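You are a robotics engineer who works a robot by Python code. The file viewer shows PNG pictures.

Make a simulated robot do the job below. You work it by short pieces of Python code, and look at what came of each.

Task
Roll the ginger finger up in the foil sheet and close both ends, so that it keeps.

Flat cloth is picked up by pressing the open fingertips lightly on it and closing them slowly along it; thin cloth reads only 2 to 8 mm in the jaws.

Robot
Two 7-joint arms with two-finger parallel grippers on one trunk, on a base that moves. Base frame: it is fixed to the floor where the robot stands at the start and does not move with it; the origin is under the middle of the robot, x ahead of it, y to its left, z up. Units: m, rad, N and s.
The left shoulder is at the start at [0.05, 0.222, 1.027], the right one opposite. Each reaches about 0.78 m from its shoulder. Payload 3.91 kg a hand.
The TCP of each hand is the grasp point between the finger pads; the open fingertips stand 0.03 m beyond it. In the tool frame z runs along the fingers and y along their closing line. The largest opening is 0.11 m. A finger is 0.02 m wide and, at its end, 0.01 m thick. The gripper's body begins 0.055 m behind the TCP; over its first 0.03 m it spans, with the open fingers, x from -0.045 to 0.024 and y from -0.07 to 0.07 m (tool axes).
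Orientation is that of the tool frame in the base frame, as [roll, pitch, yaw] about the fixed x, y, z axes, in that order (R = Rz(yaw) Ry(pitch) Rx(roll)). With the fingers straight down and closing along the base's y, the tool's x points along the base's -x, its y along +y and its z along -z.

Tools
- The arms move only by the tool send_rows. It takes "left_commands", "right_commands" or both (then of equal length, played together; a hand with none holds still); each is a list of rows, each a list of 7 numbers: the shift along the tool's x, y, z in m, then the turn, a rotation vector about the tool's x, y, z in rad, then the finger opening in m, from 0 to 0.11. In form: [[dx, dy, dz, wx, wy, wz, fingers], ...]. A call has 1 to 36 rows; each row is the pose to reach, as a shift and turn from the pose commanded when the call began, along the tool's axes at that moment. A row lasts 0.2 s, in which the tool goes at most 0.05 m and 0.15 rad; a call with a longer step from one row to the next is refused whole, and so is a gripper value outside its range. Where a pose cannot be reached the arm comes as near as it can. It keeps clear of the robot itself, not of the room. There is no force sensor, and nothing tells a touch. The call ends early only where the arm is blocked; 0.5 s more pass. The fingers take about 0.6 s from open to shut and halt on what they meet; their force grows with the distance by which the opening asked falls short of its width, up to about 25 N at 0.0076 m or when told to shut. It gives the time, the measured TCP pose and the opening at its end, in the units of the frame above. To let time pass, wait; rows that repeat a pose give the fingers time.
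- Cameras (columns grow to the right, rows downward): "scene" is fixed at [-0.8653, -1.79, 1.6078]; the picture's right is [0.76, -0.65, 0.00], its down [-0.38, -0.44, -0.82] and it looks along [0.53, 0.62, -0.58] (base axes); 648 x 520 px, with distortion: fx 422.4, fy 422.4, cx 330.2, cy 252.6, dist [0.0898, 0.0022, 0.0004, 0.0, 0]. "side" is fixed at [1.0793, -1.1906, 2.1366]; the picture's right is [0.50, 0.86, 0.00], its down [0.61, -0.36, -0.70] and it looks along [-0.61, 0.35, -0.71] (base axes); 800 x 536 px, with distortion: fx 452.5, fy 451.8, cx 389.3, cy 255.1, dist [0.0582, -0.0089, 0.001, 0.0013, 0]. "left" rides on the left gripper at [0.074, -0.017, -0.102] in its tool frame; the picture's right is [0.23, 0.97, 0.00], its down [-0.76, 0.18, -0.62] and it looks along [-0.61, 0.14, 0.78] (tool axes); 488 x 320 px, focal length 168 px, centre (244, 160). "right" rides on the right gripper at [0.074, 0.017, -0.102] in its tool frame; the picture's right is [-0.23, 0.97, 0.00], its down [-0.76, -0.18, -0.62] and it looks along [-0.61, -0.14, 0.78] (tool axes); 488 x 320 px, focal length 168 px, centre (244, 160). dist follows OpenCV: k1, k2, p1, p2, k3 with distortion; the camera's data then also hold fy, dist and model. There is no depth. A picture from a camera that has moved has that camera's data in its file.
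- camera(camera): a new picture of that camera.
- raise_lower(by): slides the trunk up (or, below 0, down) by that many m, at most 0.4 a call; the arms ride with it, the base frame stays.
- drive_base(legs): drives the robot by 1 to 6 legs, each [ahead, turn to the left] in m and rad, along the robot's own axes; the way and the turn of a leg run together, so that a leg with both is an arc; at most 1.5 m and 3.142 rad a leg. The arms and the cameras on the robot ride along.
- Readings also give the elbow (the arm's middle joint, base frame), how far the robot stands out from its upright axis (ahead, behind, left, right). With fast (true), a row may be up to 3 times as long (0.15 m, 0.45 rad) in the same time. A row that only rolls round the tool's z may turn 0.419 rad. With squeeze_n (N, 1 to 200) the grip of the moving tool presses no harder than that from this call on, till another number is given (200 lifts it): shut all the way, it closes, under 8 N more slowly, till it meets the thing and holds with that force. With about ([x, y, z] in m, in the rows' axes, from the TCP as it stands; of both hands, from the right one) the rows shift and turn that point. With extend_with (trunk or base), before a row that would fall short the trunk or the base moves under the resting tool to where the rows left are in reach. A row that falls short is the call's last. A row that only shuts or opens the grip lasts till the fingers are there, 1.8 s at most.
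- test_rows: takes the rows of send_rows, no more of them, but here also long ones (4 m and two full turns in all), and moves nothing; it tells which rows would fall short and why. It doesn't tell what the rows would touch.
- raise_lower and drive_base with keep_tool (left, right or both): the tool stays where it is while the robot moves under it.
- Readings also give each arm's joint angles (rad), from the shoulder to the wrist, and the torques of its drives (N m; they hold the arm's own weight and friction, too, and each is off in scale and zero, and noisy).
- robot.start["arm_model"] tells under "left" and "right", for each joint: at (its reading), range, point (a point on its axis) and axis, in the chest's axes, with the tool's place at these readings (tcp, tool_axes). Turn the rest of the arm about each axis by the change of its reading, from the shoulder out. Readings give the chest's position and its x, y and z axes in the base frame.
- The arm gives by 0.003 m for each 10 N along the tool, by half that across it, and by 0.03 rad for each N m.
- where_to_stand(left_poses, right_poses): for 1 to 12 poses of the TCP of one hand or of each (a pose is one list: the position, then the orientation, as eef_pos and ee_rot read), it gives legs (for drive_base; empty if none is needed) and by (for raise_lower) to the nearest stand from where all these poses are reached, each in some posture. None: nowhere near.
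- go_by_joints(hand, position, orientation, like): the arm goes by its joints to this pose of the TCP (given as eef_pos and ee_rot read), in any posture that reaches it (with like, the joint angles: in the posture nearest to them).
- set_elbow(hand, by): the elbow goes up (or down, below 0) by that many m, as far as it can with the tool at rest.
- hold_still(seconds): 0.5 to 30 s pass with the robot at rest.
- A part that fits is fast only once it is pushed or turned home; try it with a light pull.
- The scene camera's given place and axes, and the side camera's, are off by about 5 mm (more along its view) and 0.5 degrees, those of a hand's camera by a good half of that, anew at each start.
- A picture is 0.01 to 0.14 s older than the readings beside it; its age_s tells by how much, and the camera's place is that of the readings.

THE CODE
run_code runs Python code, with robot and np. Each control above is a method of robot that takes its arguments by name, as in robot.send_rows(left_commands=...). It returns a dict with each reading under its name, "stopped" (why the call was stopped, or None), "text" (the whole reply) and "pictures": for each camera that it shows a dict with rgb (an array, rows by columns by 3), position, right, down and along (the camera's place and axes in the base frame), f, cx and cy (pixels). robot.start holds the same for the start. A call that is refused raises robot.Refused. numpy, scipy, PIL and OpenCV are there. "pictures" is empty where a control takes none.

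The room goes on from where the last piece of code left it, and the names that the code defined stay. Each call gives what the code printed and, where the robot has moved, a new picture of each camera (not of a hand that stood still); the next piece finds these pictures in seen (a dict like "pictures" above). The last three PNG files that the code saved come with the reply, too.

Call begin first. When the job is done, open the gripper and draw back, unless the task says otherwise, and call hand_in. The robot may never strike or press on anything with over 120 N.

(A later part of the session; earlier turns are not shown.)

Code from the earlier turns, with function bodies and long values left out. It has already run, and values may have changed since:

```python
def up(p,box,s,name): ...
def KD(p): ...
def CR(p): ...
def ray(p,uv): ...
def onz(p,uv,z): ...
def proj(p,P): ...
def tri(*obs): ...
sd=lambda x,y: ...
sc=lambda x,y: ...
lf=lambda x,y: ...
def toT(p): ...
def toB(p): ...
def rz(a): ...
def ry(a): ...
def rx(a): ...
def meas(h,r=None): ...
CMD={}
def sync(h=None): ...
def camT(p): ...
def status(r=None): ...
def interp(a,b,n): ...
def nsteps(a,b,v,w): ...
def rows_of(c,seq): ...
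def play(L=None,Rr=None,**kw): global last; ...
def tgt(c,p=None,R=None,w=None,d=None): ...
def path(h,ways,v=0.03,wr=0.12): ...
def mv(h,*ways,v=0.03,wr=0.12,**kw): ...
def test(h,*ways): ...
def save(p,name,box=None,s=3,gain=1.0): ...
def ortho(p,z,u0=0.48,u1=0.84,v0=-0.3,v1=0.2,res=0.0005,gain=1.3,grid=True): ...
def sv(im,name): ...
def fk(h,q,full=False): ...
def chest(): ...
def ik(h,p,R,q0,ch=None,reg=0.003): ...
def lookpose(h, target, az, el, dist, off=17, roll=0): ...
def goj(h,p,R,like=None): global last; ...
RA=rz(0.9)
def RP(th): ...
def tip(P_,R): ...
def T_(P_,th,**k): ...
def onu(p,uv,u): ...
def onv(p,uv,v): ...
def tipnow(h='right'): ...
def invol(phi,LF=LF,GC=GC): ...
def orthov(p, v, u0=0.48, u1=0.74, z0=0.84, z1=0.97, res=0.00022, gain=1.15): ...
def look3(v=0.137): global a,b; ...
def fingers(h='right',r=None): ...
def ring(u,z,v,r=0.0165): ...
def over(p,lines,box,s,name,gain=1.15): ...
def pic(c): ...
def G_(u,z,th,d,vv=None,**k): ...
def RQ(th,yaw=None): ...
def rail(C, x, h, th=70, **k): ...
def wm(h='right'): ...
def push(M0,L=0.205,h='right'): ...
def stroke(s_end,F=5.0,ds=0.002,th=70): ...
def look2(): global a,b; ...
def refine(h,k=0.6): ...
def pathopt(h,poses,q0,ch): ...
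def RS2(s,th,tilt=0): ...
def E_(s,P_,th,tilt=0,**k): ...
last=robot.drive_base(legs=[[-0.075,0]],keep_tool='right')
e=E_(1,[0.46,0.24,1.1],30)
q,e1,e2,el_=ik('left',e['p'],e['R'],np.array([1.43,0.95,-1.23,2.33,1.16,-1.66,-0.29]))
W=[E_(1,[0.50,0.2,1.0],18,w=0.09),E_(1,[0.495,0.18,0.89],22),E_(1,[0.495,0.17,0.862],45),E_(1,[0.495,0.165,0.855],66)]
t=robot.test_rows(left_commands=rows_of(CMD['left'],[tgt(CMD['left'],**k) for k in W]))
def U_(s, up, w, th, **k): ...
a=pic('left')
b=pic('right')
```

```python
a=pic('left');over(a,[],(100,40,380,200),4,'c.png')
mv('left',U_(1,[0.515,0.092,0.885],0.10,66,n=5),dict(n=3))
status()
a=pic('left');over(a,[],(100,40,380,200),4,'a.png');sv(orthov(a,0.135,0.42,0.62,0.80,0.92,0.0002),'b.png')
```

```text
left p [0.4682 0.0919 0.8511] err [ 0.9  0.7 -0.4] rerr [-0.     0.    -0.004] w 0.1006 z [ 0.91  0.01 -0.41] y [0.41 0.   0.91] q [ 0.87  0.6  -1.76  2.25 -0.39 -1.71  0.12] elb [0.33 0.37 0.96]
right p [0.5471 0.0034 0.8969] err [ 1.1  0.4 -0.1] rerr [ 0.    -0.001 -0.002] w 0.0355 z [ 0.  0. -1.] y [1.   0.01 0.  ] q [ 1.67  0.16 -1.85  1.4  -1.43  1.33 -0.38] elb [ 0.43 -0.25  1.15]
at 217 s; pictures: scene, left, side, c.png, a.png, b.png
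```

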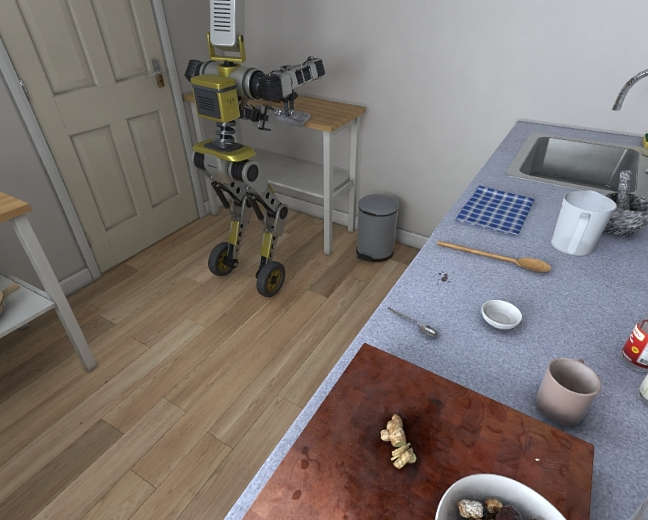

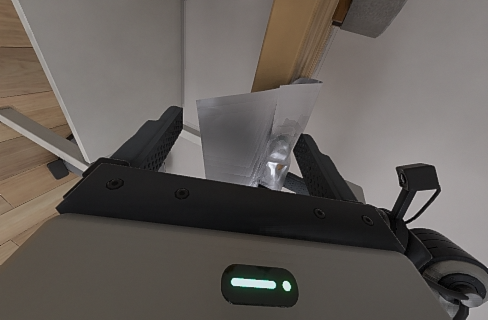

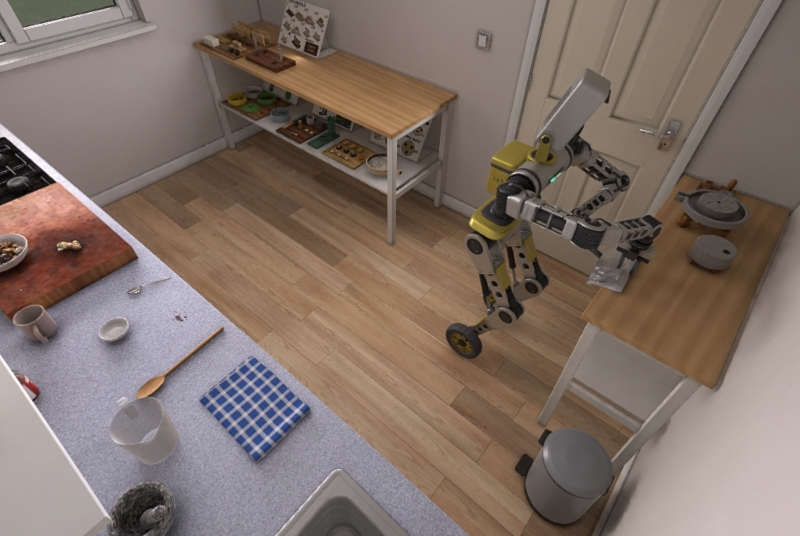

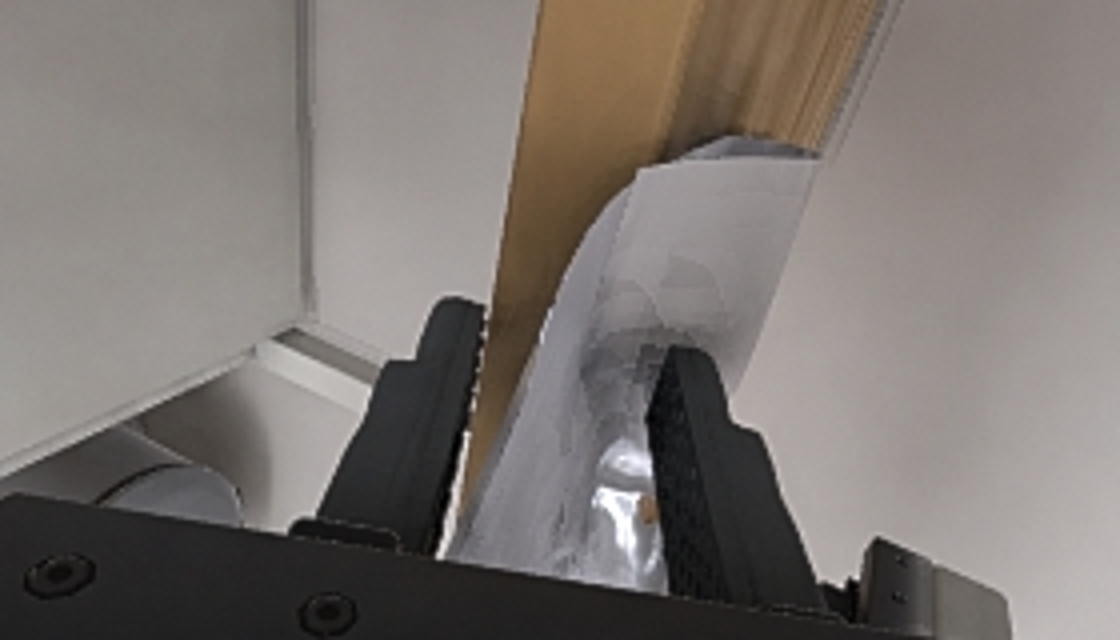

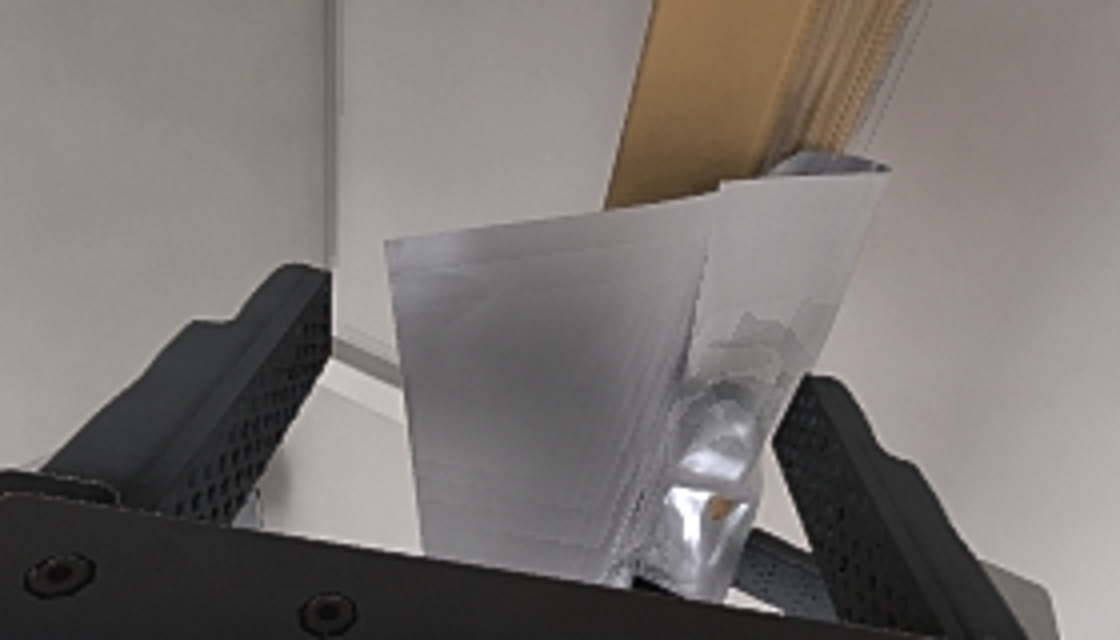

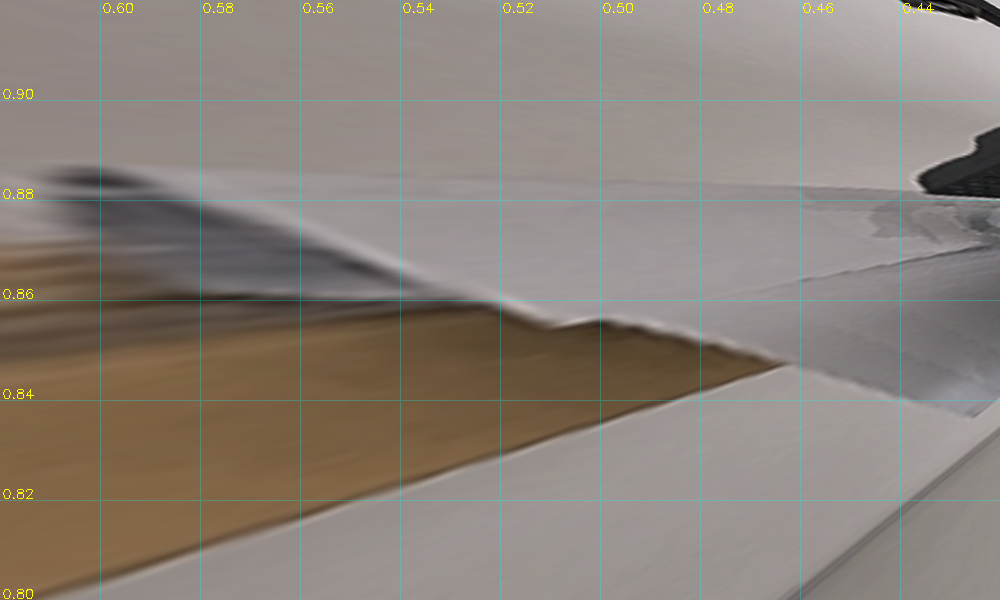

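```python
def settle(h,n=3,maxit=12,tol=0.0004):
    w=last[h+'_width']
    for i in range(maxit):
        mv(h,dict(n=n))
        if abs(last[h+'_width']-w)<tol: break
        w=last[h+'_width']
mv('left',U_(1,[0.513,0.092,0.882],0.06,66,n=10));settle('left')
mv('left',U_(1,[0.514,0.092,0.872],0.03,66,n=10));settle('left')
mv('left',U_(1,[0.516,0.092,0.868],0.012,66,n=6));settle('left')
a=pic('left');over(a,[],(100,40,380,200),4,'a.png')
mv('left',U_(1,[0.517,0.092,0.867],0.0,66,n=5));settle('left')
status()
a=pic('left');over(a,[],(100,40,380,200),4,'b.png')
b=pic('right');over(b,[],(80,0,420,200),3.2,'c.png',1.1)
```

```text
left p [0.4898 0.0911 0.8796] err [ 0.2 -0.5  0.4] rerr [ 0.001  0.004 -0.001] w 0.0016 z [ 0.91  0.01 -0.41] y [0.41 0.01 0.91] q [ 0.94  0.61 -1.69  2.27 -0.28 -1.7   0.08] elb [0.34 0.38 0.97]
right p [0.5472 0.0033 0.897 ] err [1.2 0.3 0. ] rerr [ 0.    -0.001 -0.002] w 0.0355 z [ 0.  0. -1.] y [1.   0.01 0.  ] q [ 1.67  0.16 -1.85  1.4  -1.43  1.33 -0.38] elb [ 0.43 -0.25  1.15]
at 238 s; pictures: scene, left, side, a.png, b.png, c.png
```

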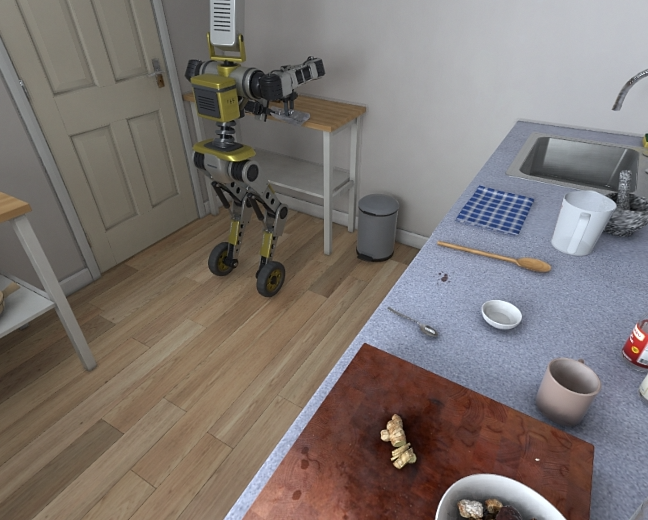

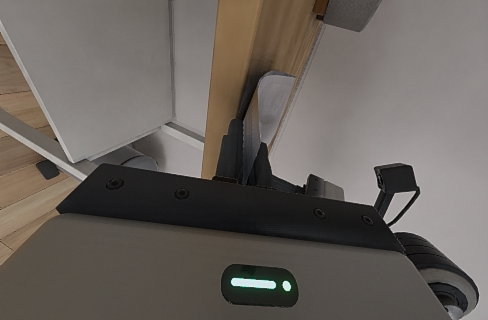

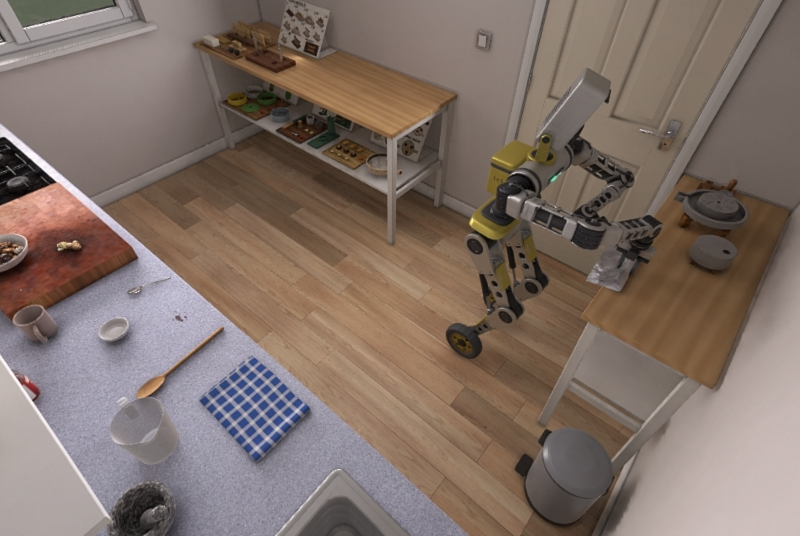

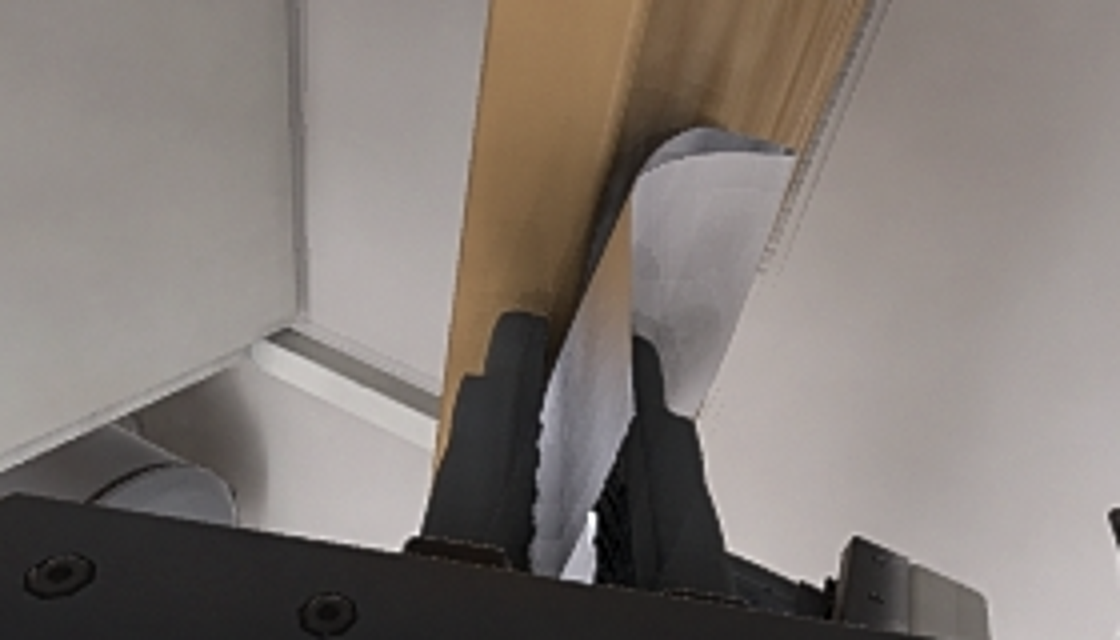

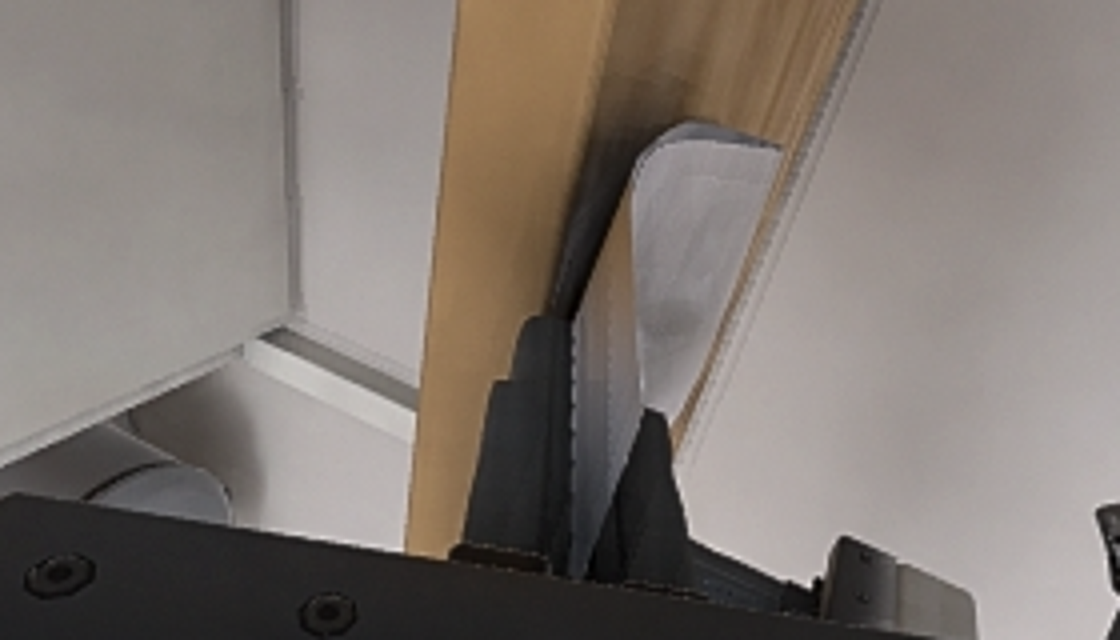

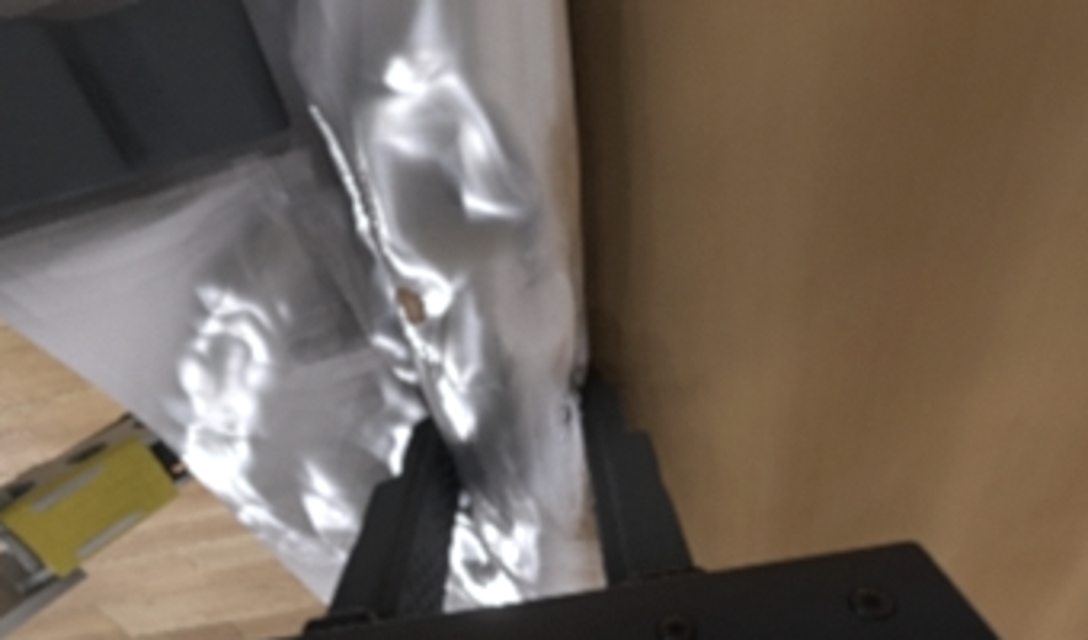

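```python
mv('right',dict(w=0.044,n=3),dict(n=2),squeeze_n=8)
mv('right',dict(d=[0,0,0.04],v=0.006),dict(d=[0,0,0.04],w=0.08))
b=pic('right');over(b,[],(80,0,420,200),3.2,'c.png',1.1)
mv('right',dict(p=[0.5,-0.2,1.08]),dict(p=[0.46,-0.26,1.14]))
e=E_(-1,[0.49,-0.25,1.08],22)
q,e1,e2,el_=ik('right',e['p'],e['R'],np.array([1.7,1.1,-1.0,2.3,1.55,-1.8,-0.4]));print(q,e1,e2,el_)
goj('right',e['p'],e['R'],like=q)
status()
```

```text
[ 1.65086646  1.07882252 -1.05820591  2.13430297  1.58227819 -1.84551986
 -0.56596295] 1.153498848297056e-06 2.4396173243702945e-06 [ 0.2869024  -0.47641886  1.14929357]
left p [0.4902 0.0911 0.8795] err [ 0.6 -0.5  0.3] rerr [ 0.    -0.002  0.   ] w 0.0016 z [ 0.91  0.01 -0.41] y [0.41 0.01 0.91] q [ 0.95  0.61 -1.7   2.26 -0.27 -1.7   0.09] elb [0.34 0.37 0.98]
right p [ 0.4796 -0.2507  1.1079] err [ 0.8 -0.5  0.1] rerr [ 0.003 -0.003  0.001] w 0.0801 z [ 0.38  0.01 -0.93] y [-0.93 -0.01 -0.38] q [ 1.61  1.07 -1.02  2.14  1.57 -1.86 -0.57] elb [ 0.29 -0.48  1.15]
at 250 s; pictures: scene, right, side, c.png
```

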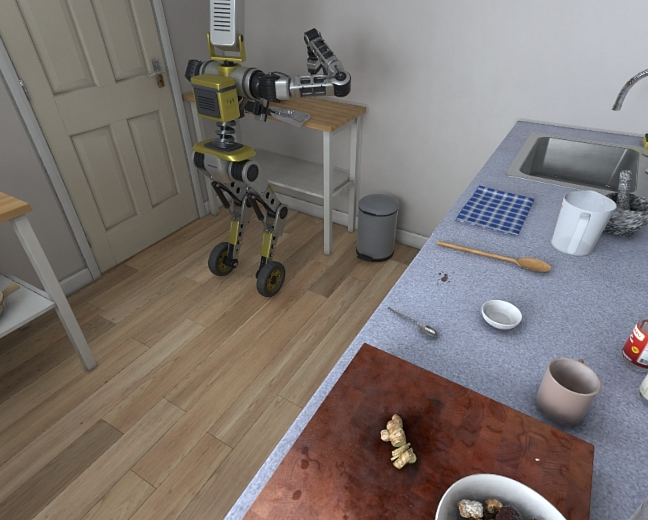

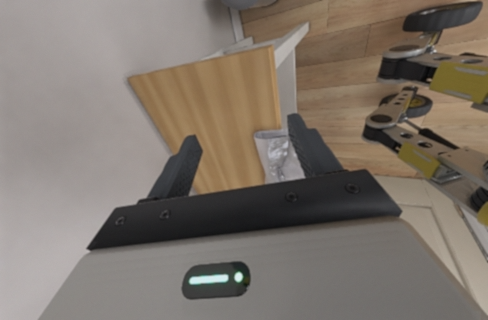

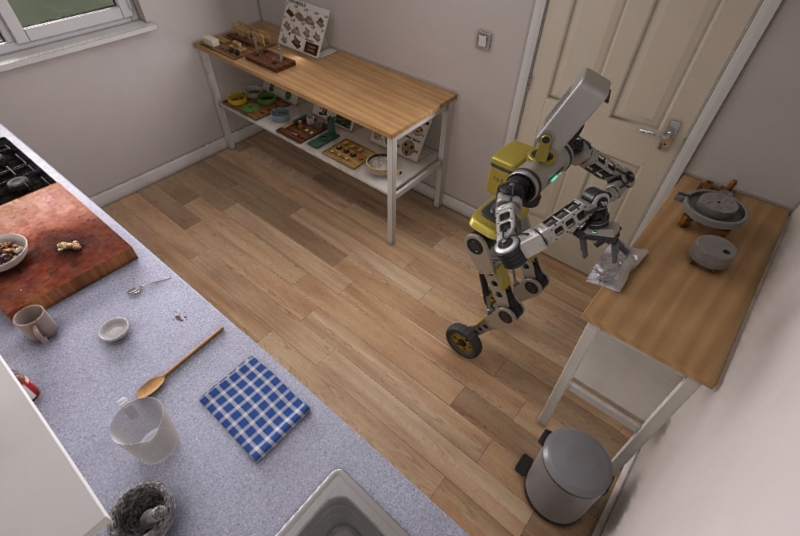

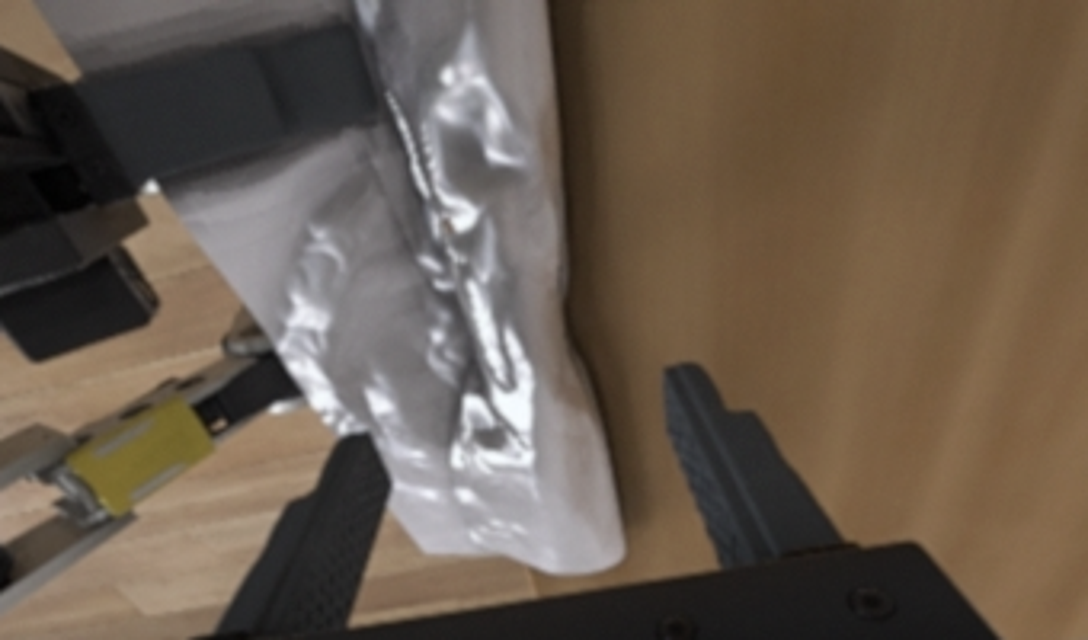

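```python
W=[E_(-1,[0.51,-0.2,1.0],18,w=0.10),E_(-1,[0.495,-0.18,0.89],22),E_(-1,[0.495,-0.17,0.862],45),E_(-1,[0.495,-0.165,0.855],66)]
t=robot.test_rows(right_commands=rows_of(CMD['right'],[tgt(CMD['right'],**k) for k in W]));print(t['text'][:200])
if 'every row' in t['text']:
    mv('right',*W[:2],v=0.025,wr=0.09)
    b=pic('right');over(b,[],(100,40,380,200),4,'c.png')
    mv('right',*W[2:],v=0.025,wr=0.09)
    status()
    b=pic('right');over(b,[],(100,40,380,200),4,'a.png');sv(orthov(b,-0.125,0.42,0.62,0.80,0.92,0.0002),'b.png')
```

```text
every row is in reach
left p [0.4902 0.0911 0.8795] err [ 0.6 -0.5  0.3] rerr [ 0.    -0.002  0.   ] w 0.0016 z [ 0.91  0.01 -0.41] y [0.41 0.01 0.91] q [ 0.95  0.61 -1.7   2.26 -0.27 -1.7   0.09] elb [0.34 0.37 0.98]
right p [ 0.4673 -0.1646  0.8661] err [-0.3  0.9 -1.1] rerr [-0.002  0.001 -0.002] w 0.1004 z [ 0.91  0.01 -0.41] y [-0.41 -0.01 -0.91] q [ 0.83  0.94 -1.69  2.39 -0.42 -1.48  0.11] elb [ 0.27 -0.45  1.  ]
at 255 s; pictures: scene, right, side, c.png, a.png, b.png
```

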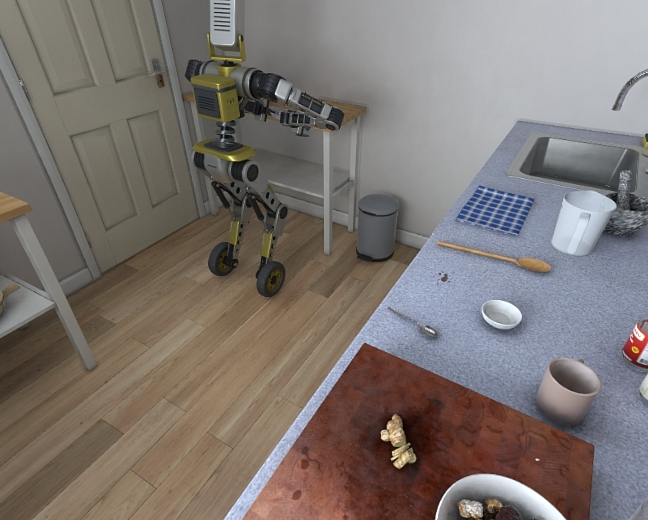

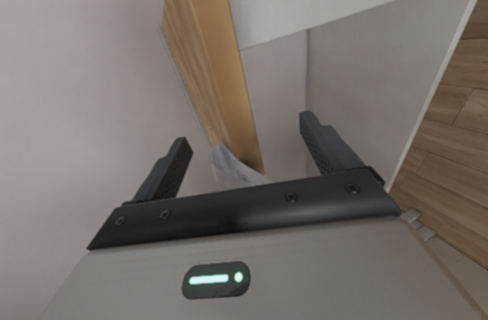

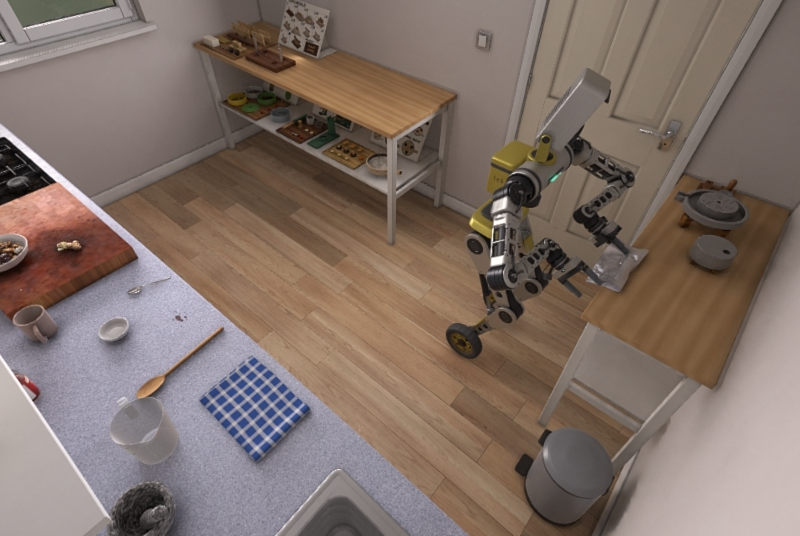

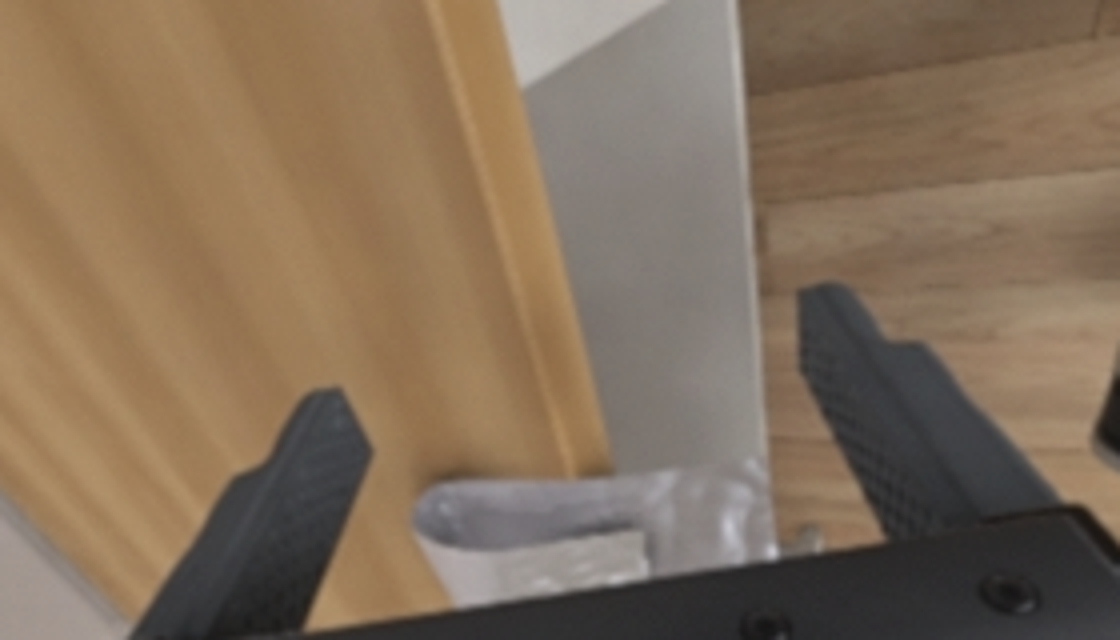

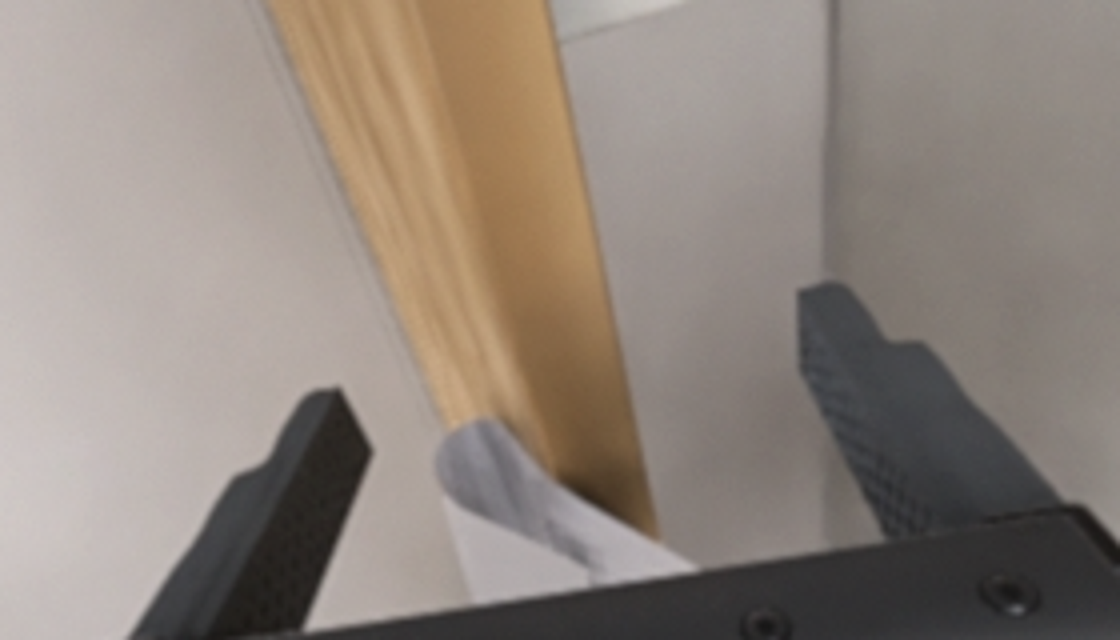

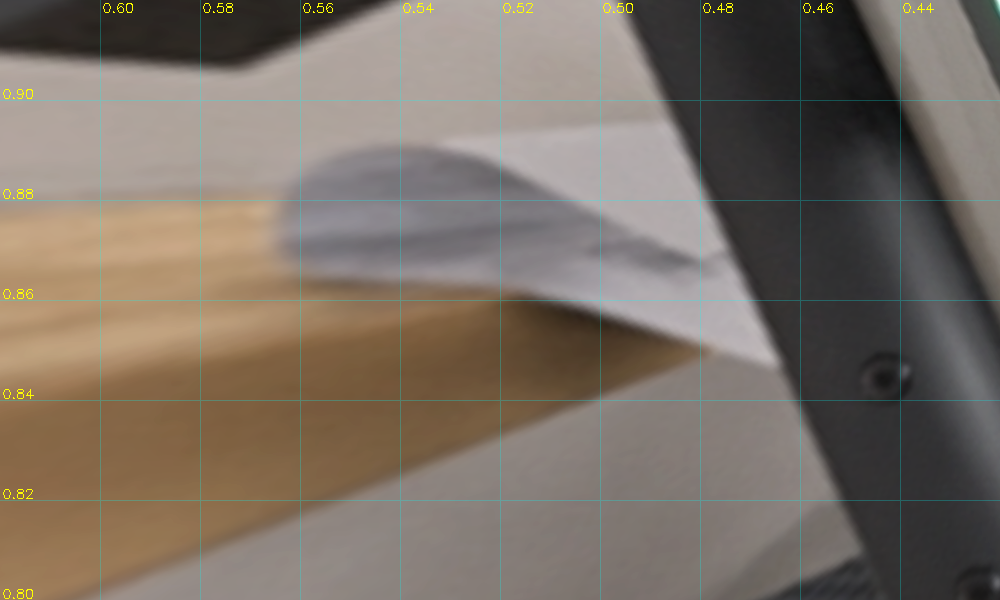

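```python
mv('right',U_(-1,[0.516,-0.165,0.901],0.10,66,n=2))
mv('right',U_(-1,[0.517,-0.083,0.901],0.10,66),v=0.01)
b=pic('right');over(b,[],(100,40,380,200),4,'a.png')
mv('right',U_(-1,[0.517,-0.083,0.884],0.06,66,n=12));settle('right')
mv('right',U_(-1,[0.517,-0.083,0.873],0.03,66,n=10));settle('right')
b=pic('right');over(b,[],(100,40,380,200),4,'b.png')
mv('right',U_(-1,[0.518,-0.083,0.868],0.012,66,n=6));settle('right')
mv('right',U_(-1,[0.519,-0.083,0.867],0.0,66,n=5));settle('right')
status()
b=pic('right');over(b,[],(100,40,380,200),4,'c.png')
```

```text
left p [0.4902 0.0911 0.8795] err [ 0.6 -0.5  0.3] rerr [ 0.    -0.002  0.   ] w 0.0016 z [ 0.91  0.01 -0.41] y [0.41 0.01 0.91] q [ 0.95  0.61 -1.7   2.26 -0.28 -1.7   0.09] elb [0.34 0.37 0.98]
right p [ 0.4907 -0.0823  0.88  ] err [-0.9  1.1  0.8] rerr [-0.002  0.001 -0.002] w 0.0016 z [ 0.91  0.01 -0.41] y [-0.41 -0.01 -0.91] q [ 0.86  0.6  -1.61  2.25 -0.32 -1.64 -0.  ] elb [ 0.33 -0.37  0.96]
at 322 s; pictures: scene, right, side, a.png, b.png, c.png
```

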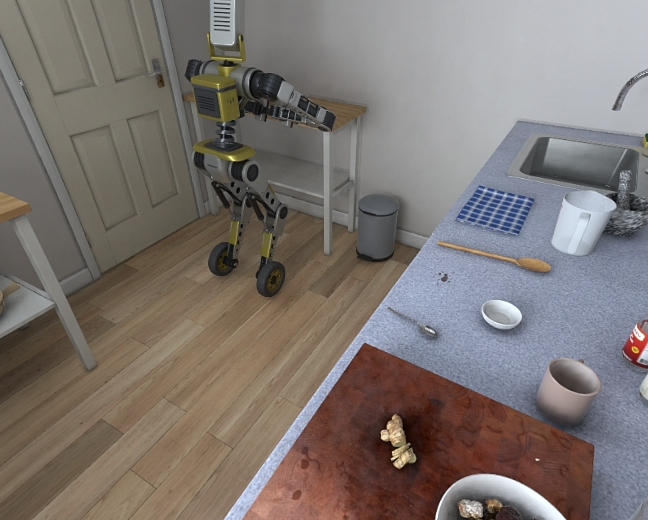

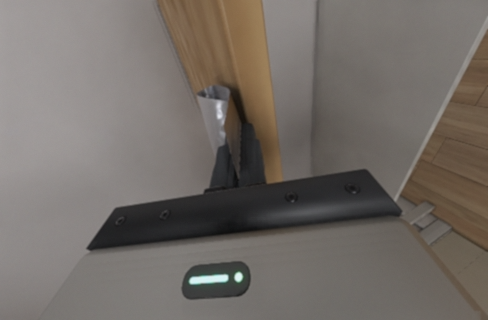

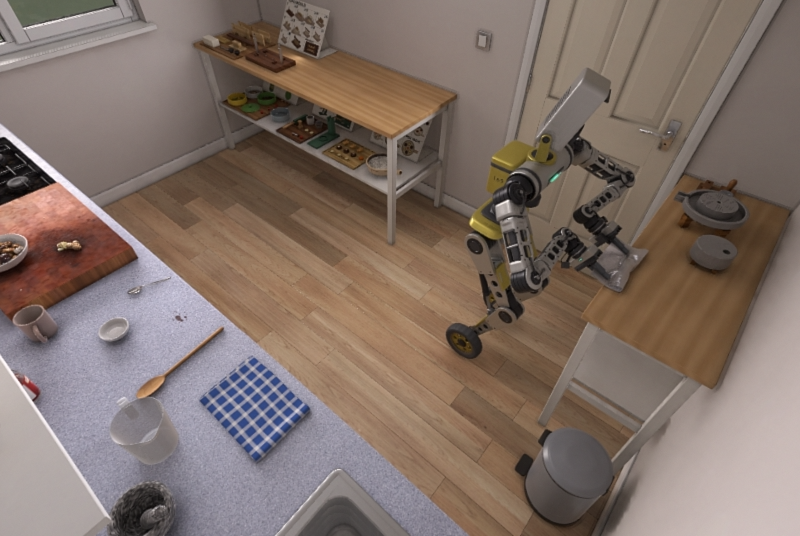

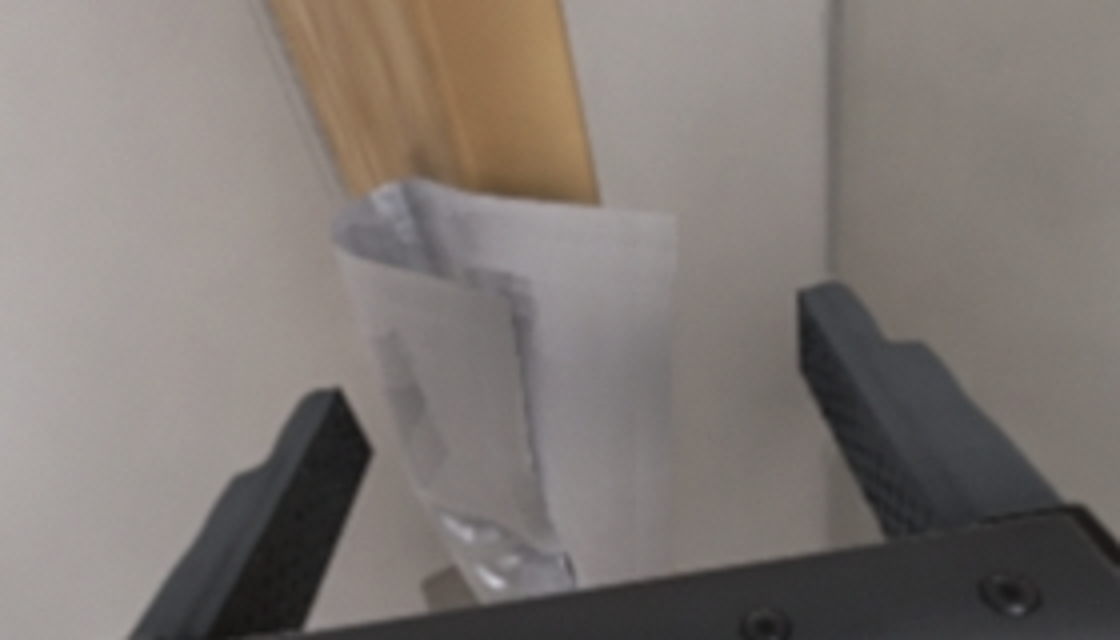

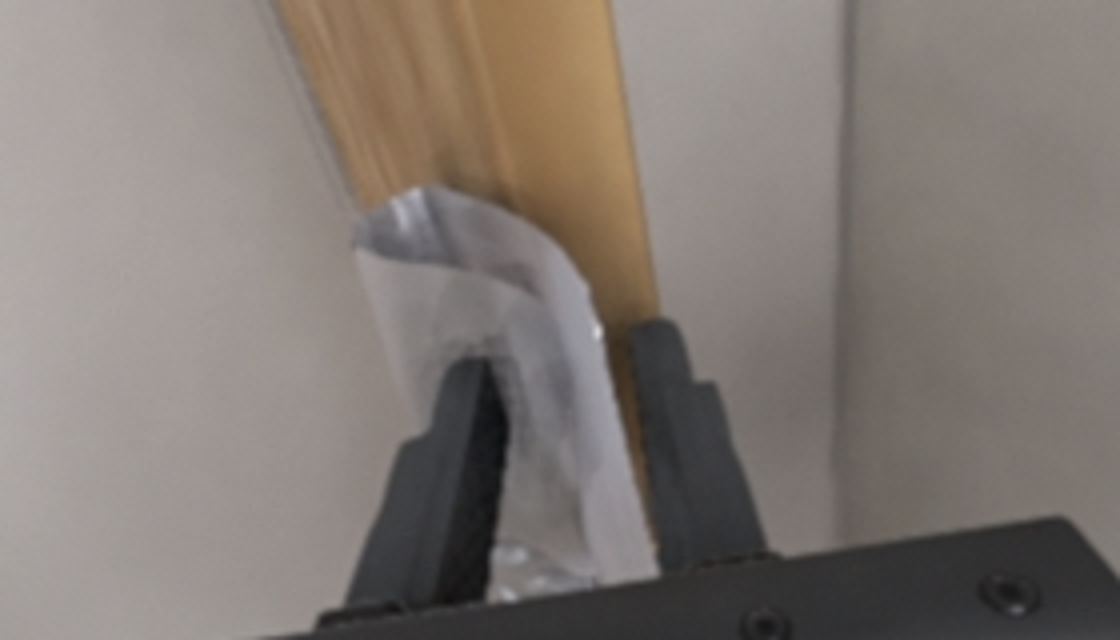

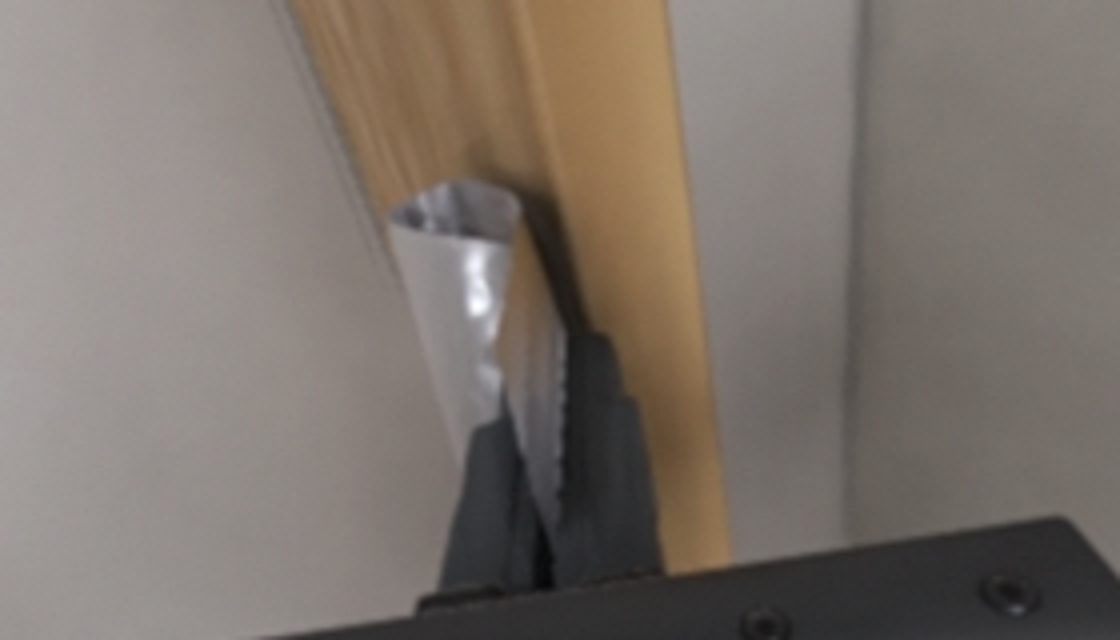

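```python
def both(WL,WR,v=0.004,wr=0.05,**kw):
    cl,cr=CMD['left'],CMD['right'];L=[];Rr=[]
    for a_,b_ in zip(WL,WR):
        a_=dict(a_);b_=dict(b_);n=max(a_.pop('n',1),b_.pop('n',1))
        tl,tr=tgt(cl,**a_),tgt(cr,**b_);n=max(n,nsteps(cl,tl,v,wr),nsteps(cr,tr,v,wr))
        L+=interp(cl,tl,n);Rr+=interp(cr,tr,n);cl,cr=tl,tr
    return play(L,Rr,**kw)
def tboth(WL,WR):
    o={}
    for h,W in (('left',WL),('right',WR)):
        c=CMD[h];s=[]
        for k in W:
            k=dict(k);k.pop('n',0);c=tgt(c,**k);s.append(c)
        o[h+'_commands']=rows_of(CMD[h],s)
    t=robot.test_rows(**o)['text'];print(t[:500]);return 'every row' in t
def pair(K,vl=0.092,vr=-0.083): return [E_(1,[u,vl,z],th) for u,z,th in K],[E_(-1,[u+0.002,vr,z],th) for u,z,th in K]
K=[(0.517,0.873,55),(0.53,0.872,35),(0.545,0.869,15),(0.55,0.868,0)]
WL,WR=pair(K)
def lookb(box=(100,20,380,200),s=3.6):
    global a,b
    a=pic('left');over(a,[],box,s,'a.png');b=pic('right');over(b,[],box,s,'b.png')
if tboth(WL,WR):
    both(WL,WR);status();lookb()
    c=pic('side');over(c,[],(560,200,700,340),6,'c.png',1.4)
```

```text
every row is in reach
left p [0.5494 0.092  0.898 ] err [-0.6 -0.   0. ] rerr [ 0.003 -0.001 -0.004] w 0.0016 z [ 0.  0. -1.] y [1.   0.01 0.  ] q [ 1.19  0.43 -1.18  1.59  1.22 -1.79 -0.5 ] elb [0.39 0.33 1.03]
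right p [ 0.5519 -0.0824  0.8997] err [-0.1  0.6  1.7] rerr [0.002 0.006 0.004] w 0.0016 z [-0.01  0.   -1.  ] y [-1.   -0.02  0.01] q [ 1.17  0.39 -1.15  1.56  1.2  -1.81 -0.54] elb [ 0.39 -0.32  1.03]
at 328 s; pictures: scene, right, left, side, a.png, b.png, c.png
```

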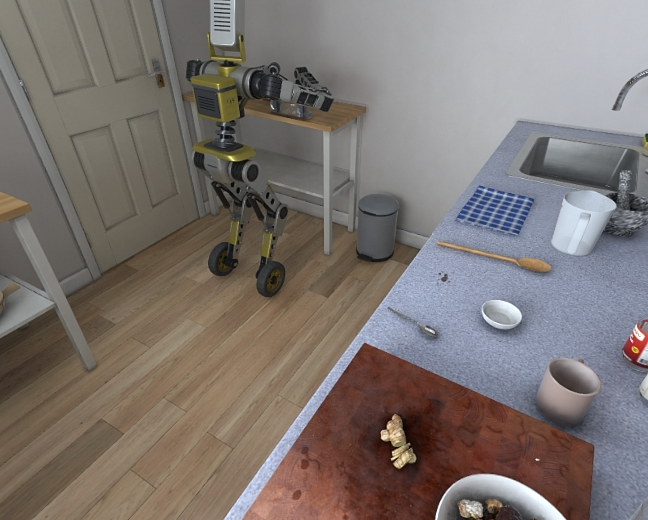

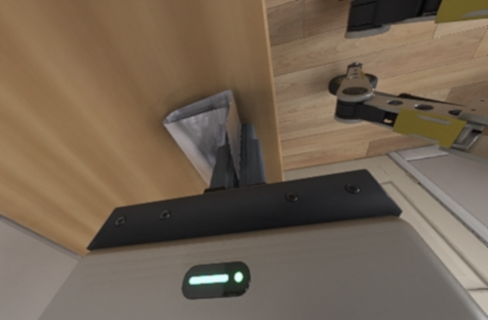

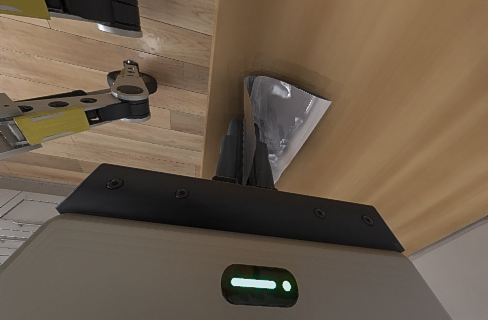

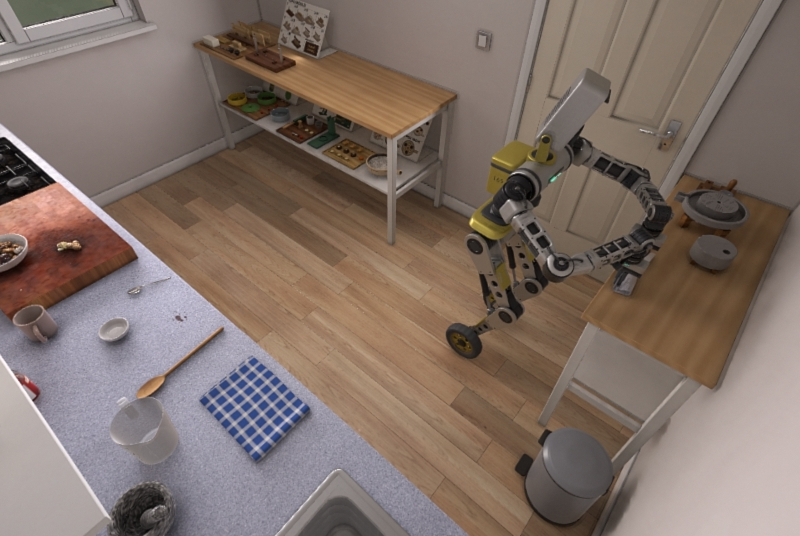

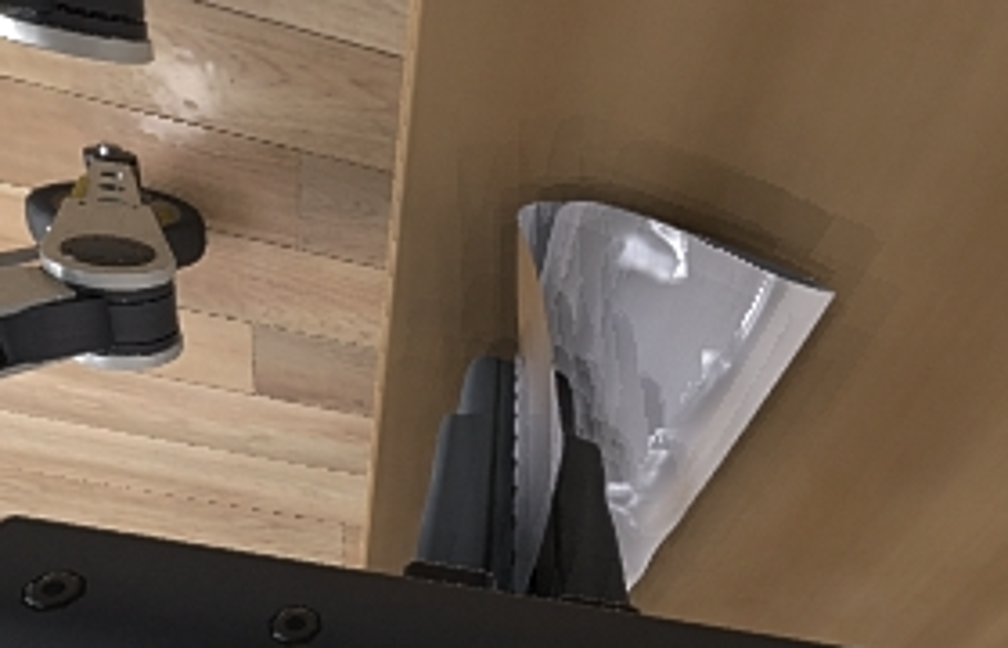

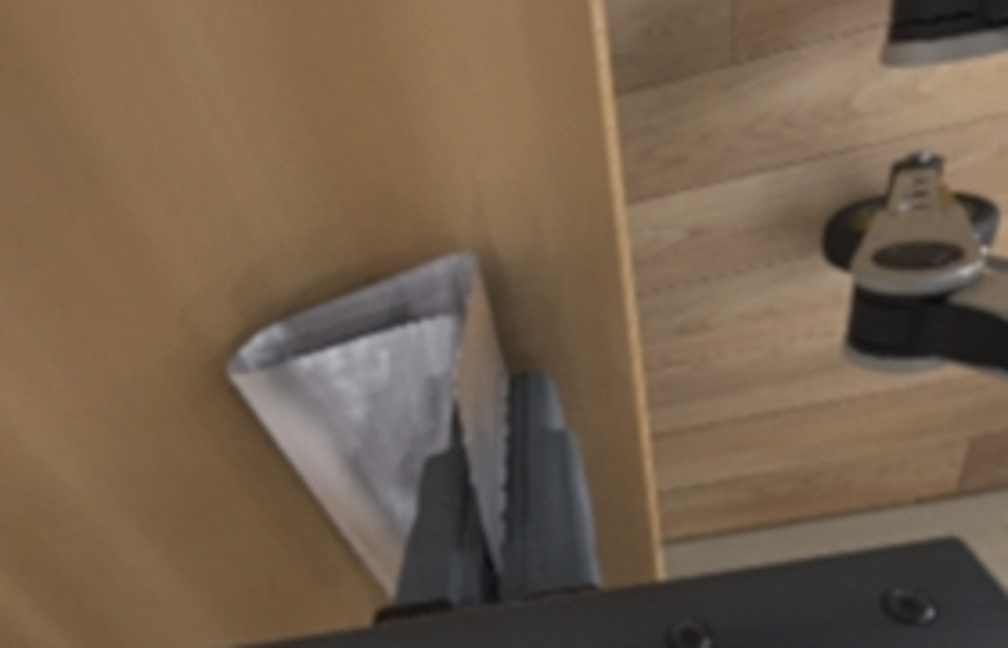

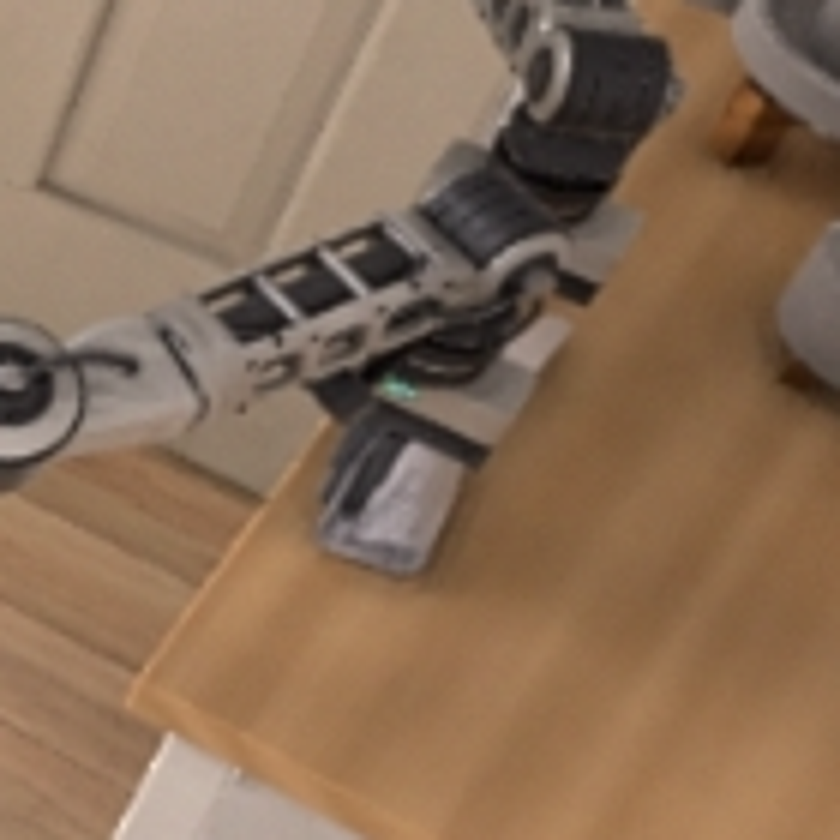

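```python
last=robot.drive_base(legs=[[0.13,0]],keep_tool='both'); print(last['robot x, y, heading'],last['stopped'],chest()[0])
status()
refine('left',0.8);refine('right',0.8)
WL,WR=pair([(0.552,0.869,-15)]);WL2,WR2=pair([(0.553,0.871,-35)],0.091,-0.082);WL3,WR3=pair([(0.554,0.873,-50)],0.090,-0.081)
WL+=WL2+WL3;WR+=WR2+WR3
if tboth(WL,WR):
    both(WL,WR);status();lookb()
    c=pic('side');over(c,[],(580,200,720,340),6,'c.png',1.4)
```

```text
[0.1992, 0.0655, 0.309] None [ 2.13434603e-01 -1.39673863e-05  1.12780000e+00]
left p [0.5498 0.0923 0.8976] err [-0.2  0.3 -0.4] rerr [ 0.001 -0.003 -0.003] w 0.0016 z [ 0.  0. -1.] y [1.   0.01 0.  ] q [ 1.06  0.56 -1.17  2.14  1.25 -1.88 -0.12] elb [0.5  0.36 1.01]
right p [ 0.5533 -0.0838  0.8979] err [ 1.3 -0.8 -0.1] rerr [0.003 0.003 0.003] w 0.0016 z [-0.  0. -1.] y [-1.   -0.02  0.  ] q [ 1.05  0.52 -1.17  2.11  1.24 -1.9  -0.15] elb [ 0.5  -0.36  1.  ]
every row is in reach
left p [0.5778 0.0905 0.8935] err [0.8 0.2 1.2] rerr [ 0.003  0.004 -0.001] w 0.0016 z [-0.77 -0.01 -0.64] y [ 0.64  0.01 -0.77] q [ 1.38  0.37 -1.65  1.29  2.16 -1.88 -0.56] elb [0.54 0.31 1.07]
right p [ 0.5791 -0.08    0.8936] err [0.1 0.7 1.3] rerr [ 0.    -0.003  0.004] w 0.0016 z [-0.76 -0.02 -0.65] y [-0.65 -0.01  0.76] q [ 1.39  0.32 -1.67  1.26  2.16 -1.89 -0.59] elb [ 0.55 -0.3   1.08]
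at 335 s; pictures: scene, right, left, side, a.png, b.png, c.png
```

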